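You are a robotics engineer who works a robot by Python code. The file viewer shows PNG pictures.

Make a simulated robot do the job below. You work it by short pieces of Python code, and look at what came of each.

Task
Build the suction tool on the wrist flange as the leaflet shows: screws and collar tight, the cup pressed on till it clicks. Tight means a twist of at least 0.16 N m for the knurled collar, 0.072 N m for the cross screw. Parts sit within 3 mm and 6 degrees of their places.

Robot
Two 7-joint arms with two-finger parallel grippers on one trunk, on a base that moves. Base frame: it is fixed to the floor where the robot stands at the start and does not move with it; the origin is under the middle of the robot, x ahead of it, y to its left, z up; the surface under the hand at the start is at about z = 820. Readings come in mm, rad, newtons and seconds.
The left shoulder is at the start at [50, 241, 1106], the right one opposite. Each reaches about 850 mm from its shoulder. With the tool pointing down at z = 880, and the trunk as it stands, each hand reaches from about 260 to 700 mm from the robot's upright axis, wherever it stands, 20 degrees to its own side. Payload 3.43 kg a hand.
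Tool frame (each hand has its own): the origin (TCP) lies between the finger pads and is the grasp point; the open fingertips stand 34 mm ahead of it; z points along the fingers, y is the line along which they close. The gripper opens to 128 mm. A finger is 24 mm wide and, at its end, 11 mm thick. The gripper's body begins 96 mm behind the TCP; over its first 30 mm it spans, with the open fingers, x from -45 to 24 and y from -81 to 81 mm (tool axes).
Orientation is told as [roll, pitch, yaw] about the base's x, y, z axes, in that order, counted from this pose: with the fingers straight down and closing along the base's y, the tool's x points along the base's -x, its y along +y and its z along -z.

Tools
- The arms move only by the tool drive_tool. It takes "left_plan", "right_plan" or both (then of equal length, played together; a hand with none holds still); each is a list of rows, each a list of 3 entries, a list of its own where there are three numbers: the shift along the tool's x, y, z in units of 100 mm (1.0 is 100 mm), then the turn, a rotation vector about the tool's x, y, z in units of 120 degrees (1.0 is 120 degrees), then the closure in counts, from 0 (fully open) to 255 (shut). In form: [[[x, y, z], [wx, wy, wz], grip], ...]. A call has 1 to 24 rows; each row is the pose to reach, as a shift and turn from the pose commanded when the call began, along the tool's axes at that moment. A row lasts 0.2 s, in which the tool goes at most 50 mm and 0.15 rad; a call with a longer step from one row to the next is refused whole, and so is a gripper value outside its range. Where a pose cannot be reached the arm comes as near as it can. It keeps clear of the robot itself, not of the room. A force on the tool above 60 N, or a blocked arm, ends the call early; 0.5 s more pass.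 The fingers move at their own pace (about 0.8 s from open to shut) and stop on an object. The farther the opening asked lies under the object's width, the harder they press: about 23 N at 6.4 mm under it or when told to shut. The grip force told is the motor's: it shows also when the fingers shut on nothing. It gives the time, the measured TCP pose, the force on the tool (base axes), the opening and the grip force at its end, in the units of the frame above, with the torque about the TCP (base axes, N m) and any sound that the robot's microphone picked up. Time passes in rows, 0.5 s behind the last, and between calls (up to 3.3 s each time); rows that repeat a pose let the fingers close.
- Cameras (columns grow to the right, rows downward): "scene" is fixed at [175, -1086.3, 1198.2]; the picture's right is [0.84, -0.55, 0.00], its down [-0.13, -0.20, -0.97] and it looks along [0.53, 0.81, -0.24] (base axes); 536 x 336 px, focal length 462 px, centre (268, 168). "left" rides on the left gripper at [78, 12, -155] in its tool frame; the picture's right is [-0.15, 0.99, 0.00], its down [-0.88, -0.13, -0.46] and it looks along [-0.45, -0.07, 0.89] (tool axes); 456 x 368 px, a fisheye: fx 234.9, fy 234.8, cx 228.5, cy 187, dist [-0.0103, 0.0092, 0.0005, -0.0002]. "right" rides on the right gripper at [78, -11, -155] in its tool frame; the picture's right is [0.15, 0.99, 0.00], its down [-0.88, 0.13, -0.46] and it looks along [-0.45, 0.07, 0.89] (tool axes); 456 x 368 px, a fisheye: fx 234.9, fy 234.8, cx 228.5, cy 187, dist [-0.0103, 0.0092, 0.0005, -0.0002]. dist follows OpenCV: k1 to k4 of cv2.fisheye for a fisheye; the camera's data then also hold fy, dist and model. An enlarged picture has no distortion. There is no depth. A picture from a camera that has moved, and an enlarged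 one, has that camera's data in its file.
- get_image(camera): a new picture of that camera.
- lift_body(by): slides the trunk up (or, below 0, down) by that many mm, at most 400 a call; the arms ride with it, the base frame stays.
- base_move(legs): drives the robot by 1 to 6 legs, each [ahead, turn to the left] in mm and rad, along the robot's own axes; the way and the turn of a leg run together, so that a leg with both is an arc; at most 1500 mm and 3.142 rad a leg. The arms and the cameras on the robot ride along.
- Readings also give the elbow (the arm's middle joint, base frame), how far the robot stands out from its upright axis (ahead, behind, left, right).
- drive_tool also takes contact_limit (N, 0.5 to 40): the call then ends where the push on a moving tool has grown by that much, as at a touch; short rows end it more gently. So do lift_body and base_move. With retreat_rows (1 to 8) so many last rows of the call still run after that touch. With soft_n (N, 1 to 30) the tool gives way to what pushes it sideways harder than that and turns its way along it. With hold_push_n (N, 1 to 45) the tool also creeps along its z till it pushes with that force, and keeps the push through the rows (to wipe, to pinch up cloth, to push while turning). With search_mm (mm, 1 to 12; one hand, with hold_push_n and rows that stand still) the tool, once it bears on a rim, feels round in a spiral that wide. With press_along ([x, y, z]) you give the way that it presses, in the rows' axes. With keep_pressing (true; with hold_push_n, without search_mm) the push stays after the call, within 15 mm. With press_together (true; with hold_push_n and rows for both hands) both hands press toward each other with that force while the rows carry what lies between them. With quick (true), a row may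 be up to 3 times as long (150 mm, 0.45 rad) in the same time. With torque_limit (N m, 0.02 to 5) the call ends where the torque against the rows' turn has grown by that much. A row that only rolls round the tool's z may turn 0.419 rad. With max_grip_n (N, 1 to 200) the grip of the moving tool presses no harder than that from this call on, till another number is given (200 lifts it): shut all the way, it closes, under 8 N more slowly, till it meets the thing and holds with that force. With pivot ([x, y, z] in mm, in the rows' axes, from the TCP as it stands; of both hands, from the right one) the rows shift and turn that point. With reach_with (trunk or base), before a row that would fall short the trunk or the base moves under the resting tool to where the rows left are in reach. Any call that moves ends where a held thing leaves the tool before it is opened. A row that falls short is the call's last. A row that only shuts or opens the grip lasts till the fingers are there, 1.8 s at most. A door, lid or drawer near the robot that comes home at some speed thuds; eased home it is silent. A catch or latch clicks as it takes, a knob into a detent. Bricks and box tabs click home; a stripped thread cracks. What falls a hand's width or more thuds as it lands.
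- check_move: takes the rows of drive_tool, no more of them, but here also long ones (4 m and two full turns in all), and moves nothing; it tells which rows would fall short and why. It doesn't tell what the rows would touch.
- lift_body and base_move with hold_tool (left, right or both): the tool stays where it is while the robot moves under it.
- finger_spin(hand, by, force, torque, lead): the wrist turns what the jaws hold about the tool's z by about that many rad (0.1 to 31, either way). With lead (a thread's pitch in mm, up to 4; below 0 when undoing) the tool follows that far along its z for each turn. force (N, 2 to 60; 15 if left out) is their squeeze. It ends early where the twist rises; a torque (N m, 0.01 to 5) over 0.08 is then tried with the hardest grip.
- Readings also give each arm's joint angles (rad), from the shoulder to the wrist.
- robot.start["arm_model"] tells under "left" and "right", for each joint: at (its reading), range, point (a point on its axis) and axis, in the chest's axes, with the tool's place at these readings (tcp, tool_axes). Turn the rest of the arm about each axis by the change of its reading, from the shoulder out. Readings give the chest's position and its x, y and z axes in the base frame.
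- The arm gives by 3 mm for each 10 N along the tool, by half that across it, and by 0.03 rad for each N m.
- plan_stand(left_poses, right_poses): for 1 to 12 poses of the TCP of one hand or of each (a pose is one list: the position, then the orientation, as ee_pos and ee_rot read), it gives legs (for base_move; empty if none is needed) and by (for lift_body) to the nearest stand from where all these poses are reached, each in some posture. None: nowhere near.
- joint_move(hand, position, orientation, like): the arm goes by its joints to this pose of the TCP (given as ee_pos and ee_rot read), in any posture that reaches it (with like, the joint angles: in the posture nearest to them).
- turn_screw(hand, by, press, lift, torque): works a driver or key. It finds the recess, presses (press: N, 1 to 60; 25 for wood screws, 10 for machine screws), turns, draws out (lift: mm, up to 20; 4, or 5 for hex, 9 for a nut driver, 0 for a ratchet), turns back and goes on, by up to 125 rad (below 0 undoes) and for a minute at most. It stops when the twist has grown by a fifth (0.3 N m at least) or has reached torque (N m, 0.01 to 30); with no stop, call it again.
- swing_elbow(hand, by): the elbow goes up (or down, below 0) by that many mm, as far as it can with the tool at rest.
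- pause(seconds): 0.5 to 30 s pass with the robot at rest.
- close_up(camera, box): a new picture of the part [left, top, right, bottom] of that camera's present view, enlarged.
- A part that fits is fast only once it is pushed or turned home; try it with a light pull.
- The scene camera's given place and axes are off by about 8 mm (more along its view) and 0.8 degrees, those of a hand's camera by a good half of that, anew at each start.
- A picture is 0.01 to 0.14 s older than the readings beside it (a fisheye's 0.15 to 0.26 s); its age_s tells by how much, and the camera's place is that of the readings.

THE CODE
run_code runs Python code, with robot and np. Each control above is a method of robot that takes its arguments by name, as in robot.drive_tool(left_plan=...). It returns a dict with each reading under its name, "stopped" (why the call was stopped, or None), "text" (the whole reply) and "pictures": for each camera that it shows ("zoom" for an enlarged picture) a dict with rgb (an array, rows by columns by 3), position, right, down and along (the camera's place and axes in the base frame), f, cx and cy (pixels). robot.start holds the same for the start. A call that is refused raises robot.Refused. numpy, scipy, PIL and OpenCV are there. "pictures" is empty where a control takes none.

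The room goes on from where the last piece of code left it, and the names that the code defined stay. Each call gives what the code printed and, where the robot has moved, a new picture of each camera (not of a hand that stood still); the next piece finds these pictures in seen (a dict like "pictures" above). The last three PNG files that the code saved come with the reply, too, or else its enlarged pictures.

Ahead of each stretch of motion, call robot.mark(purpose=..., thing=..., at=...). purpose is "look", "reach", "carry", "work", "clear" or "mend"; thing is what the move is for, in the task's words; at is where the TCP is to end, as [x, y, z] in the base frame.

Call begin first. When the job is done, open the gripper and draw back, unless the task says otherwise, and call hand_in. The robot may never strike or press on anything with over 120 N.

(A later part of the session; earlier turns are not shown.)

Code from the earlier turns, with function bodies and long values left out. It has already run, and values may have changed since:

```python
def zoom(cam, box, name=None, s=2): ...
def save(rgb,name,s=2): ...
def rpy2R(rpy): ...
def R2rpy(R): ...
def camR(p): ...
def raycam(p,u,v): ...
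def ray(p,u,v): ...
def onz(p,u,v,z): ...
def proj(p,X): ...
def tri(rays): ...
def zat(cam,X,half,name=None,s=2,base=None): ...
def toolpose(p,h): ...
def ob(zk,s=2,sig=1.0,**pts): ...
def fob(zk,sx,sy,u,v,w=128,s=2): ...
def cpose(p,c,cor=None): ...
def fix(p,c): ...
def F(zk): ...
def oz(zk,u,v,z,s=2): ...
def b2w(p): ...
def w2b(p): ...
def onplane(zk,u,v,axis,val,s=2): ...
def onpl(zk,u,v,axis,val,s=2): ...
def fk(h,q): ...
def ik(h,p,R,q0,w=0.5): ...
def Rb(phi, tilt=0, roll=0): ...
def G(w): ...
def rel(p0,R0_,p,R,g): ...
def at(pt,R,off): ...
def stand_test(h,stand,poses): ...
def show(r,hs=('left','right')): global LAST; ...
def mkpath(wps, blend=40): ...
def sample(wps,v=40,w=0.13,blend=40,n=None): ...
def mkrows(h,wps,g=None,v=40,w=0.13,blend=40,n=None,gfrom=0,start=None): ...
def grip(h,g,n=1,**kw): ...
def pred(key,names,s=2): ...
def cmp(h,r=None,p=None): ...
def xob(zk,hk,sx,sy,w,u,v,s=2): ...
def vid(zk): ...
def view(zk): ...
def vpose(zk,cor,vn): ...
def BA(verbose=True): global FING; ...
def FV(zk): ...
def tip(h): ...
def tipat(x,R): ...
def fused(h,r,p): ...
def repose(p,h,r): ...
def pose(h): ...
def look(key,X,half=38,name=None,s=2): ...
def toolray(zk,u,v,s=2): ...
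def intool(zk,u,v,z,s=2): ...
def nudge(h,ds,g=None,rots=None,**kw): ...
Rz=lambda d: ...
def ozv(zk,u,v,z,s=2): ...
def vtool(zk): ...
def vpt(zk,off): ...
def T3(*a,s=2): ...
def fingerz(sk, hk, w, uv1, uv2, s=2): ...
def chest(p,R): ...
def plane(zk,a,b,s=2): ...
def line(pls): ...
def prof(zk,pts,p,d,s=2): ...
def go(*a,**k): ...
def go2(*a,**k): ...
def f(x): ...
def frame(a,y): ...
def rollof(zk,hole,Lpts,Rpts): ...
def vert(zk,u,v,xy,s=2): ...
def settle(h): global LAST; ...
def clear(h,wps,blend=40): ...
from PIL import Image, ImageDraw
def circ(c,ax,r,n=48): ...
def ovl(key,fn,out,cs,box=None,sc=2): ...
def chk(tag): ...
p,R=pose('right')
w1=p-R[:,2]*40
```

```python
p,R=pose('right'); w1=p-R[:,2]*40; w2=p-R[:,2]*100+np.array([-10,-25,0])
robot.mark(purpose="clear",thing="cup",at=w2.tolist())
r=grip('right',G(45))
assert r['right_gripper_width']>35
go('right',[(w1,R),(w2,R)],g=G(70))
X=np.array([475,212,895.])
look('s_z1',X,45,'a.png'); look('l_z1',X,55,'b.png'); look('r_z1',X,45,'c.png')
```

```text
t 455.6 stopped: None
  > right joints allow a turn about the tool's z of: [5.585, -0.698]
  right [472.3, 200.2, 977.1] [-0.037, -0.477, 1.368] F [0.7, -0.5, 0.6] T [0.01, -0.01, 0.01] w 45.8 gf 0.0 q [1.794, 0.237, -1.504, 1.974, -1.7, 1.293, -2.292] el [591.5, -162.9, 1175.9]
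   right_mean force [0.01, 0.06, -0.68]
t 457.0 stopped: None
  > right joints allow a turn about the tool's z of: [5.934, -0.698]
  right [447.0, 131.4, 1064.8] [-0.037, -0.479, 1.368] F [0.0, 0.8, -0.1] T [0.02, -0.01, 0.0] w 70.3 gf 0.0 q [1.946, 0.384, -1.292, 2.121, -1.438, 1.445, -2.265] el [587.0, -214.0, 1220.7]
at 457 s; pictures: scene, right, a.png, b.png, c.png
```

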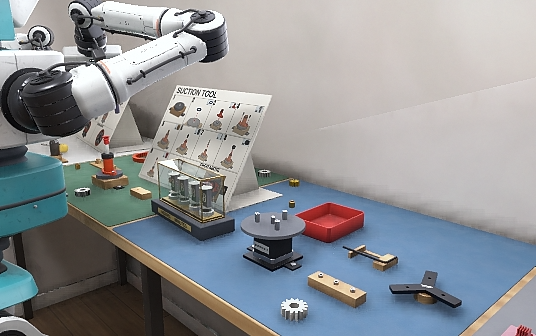

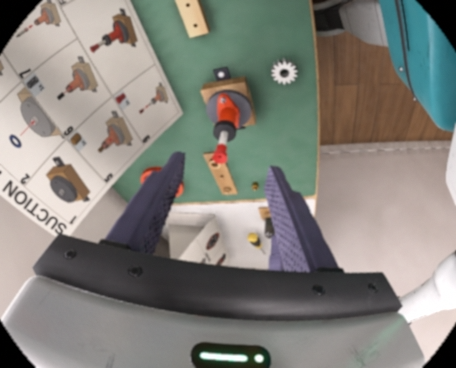

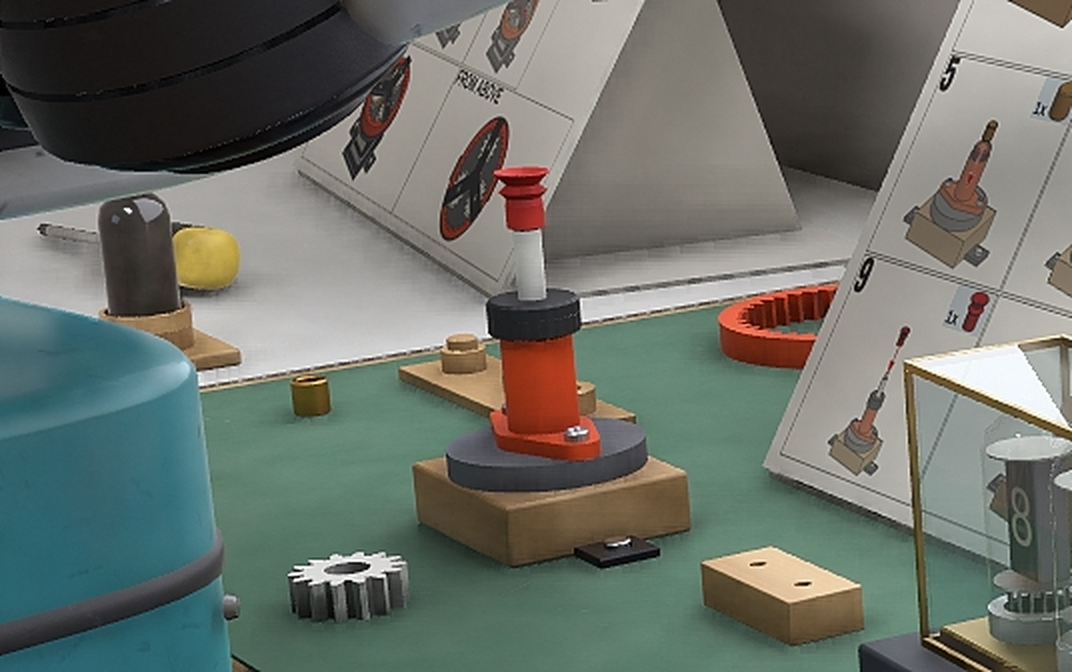

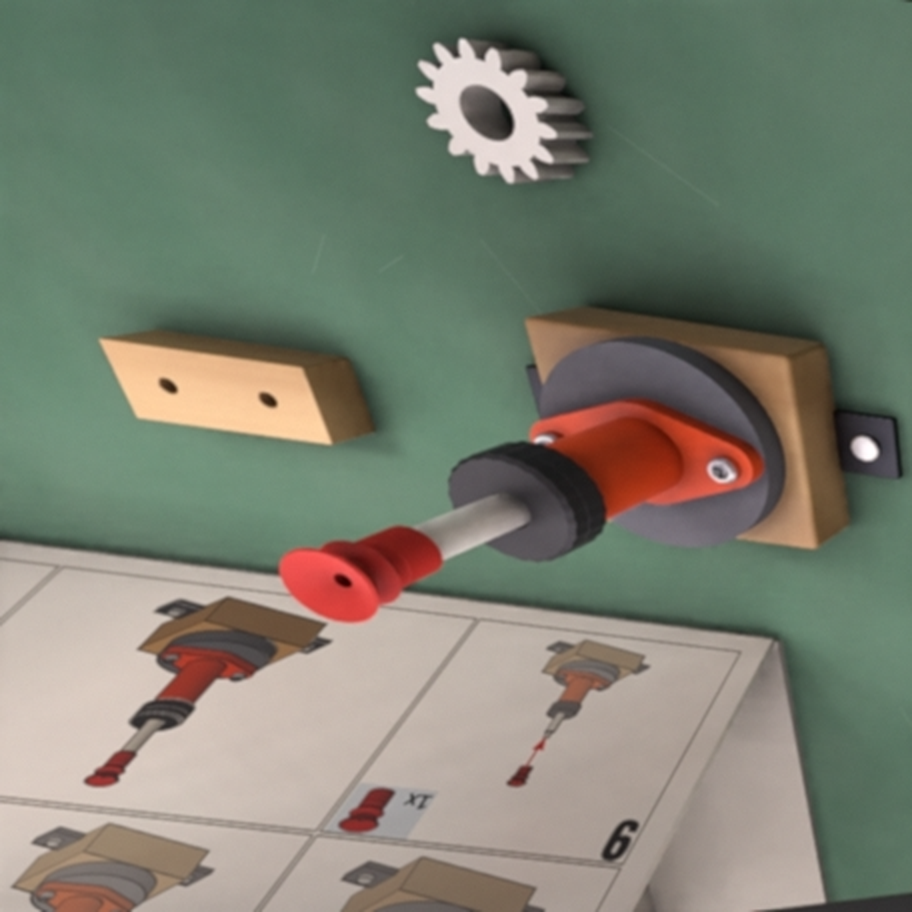

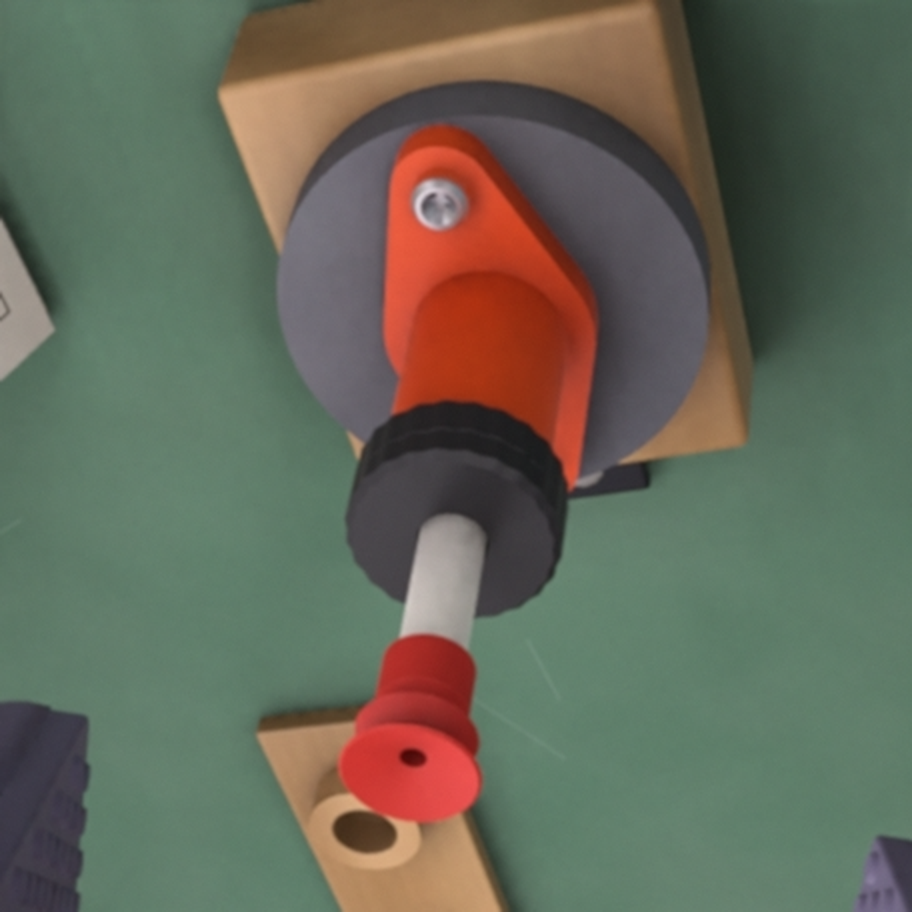

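```python
z=robot.close_up(camera='scene',box=[120,80,300,200])['pictures']['zoom']['rgb']
Image.fromarray(np.asarray(z,dtype=np.uint8)).resize((z.shape[1]*2,z.shape[0]*2),Image.LANCZOS).save('a.png')
s0=np.asarray(robot.start['pictures']['scene']['rgb'],dtype=np.uint8); s1=np.asarray(robot.get_image(camera='scene')['pictures']['scene']['rgb'],dtype=np.uint8)
im=Image.fromarray(np.vstack([s0,s1])); im.resize((im.width*2,im.height*2),Image.LANCZOS).save('b.png')
l=np.asarray(robot.get_image(camera='left')['pictures']['left']['rgb'],dtype=np.uint8); Image.fromarray(l).resize((912,736),Image.LANCZOS).save('c.png')
```

```text
at 457 s; pictures: a.png, b.png, c.png
```

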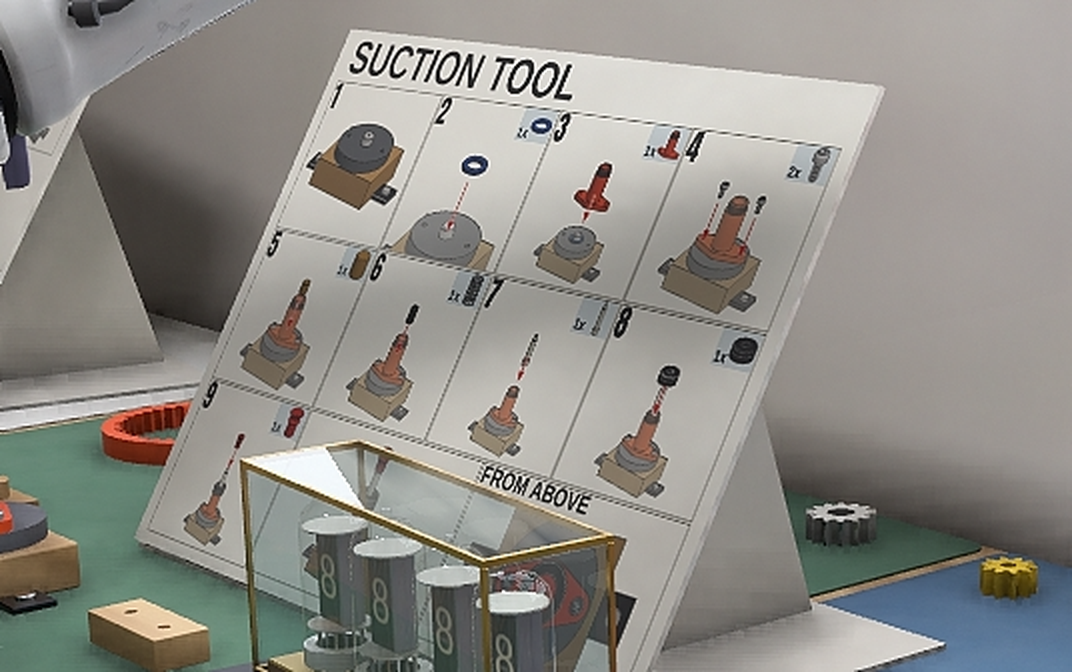

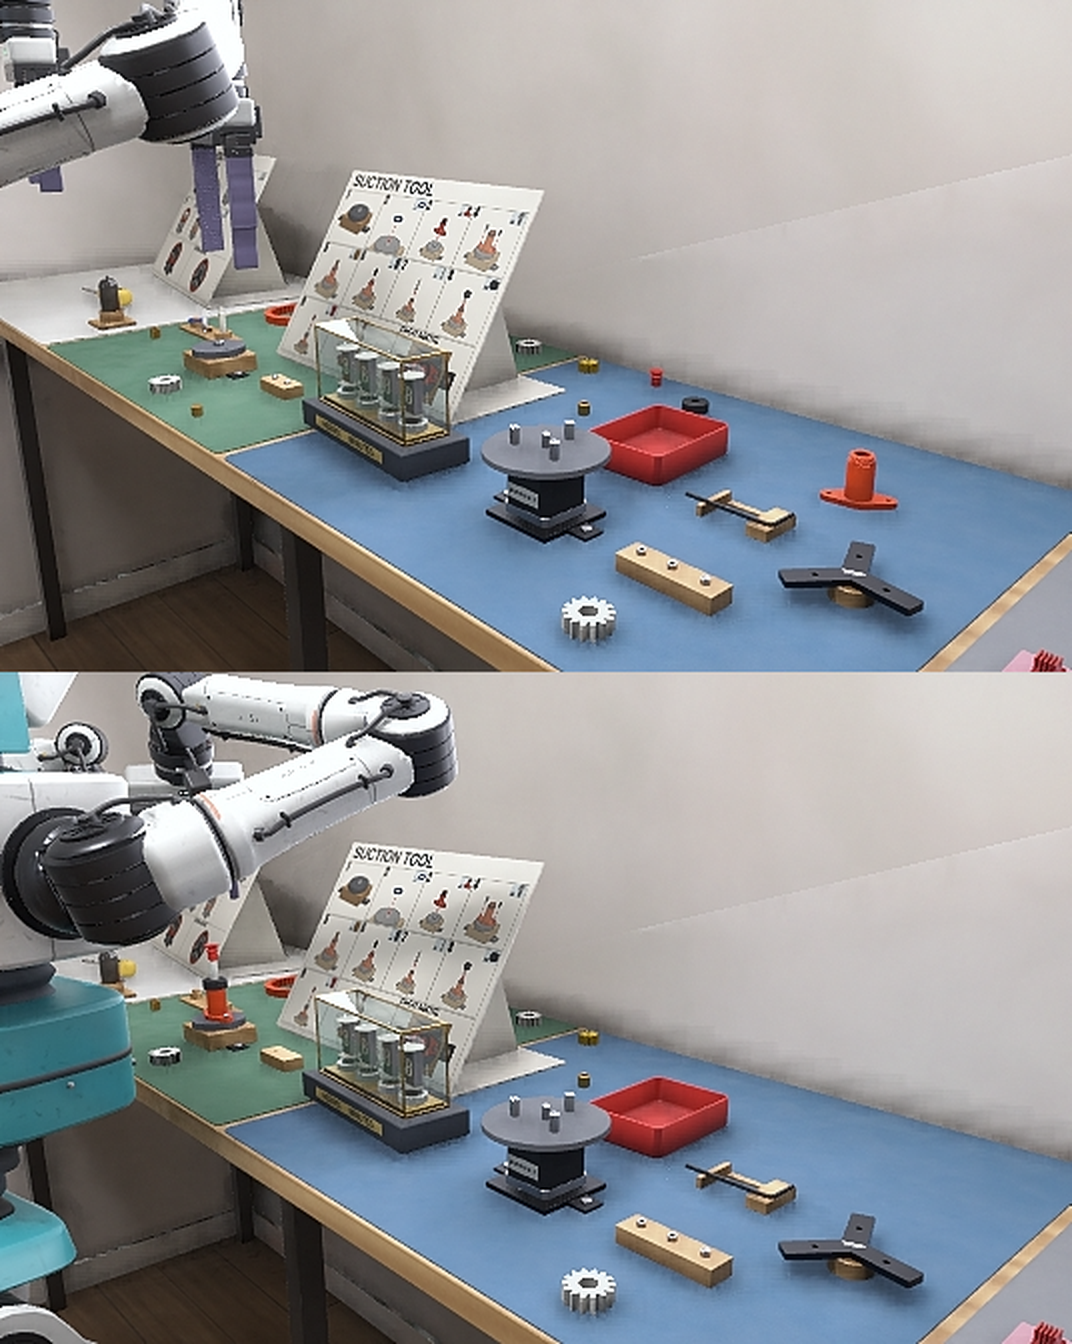

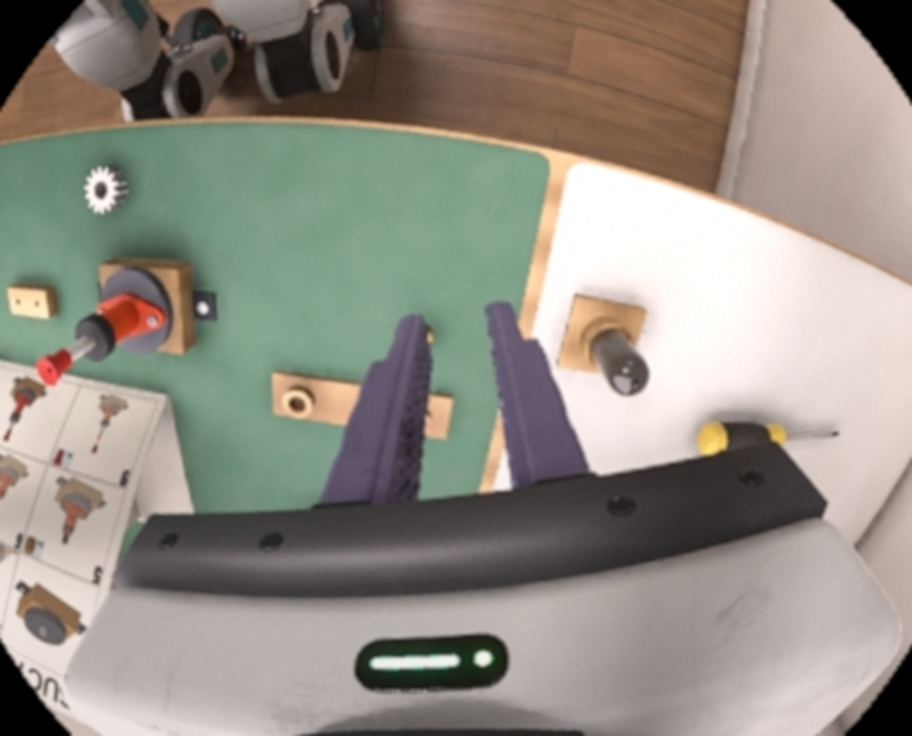

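Request:
hand_in()

```text
Handed in.
```

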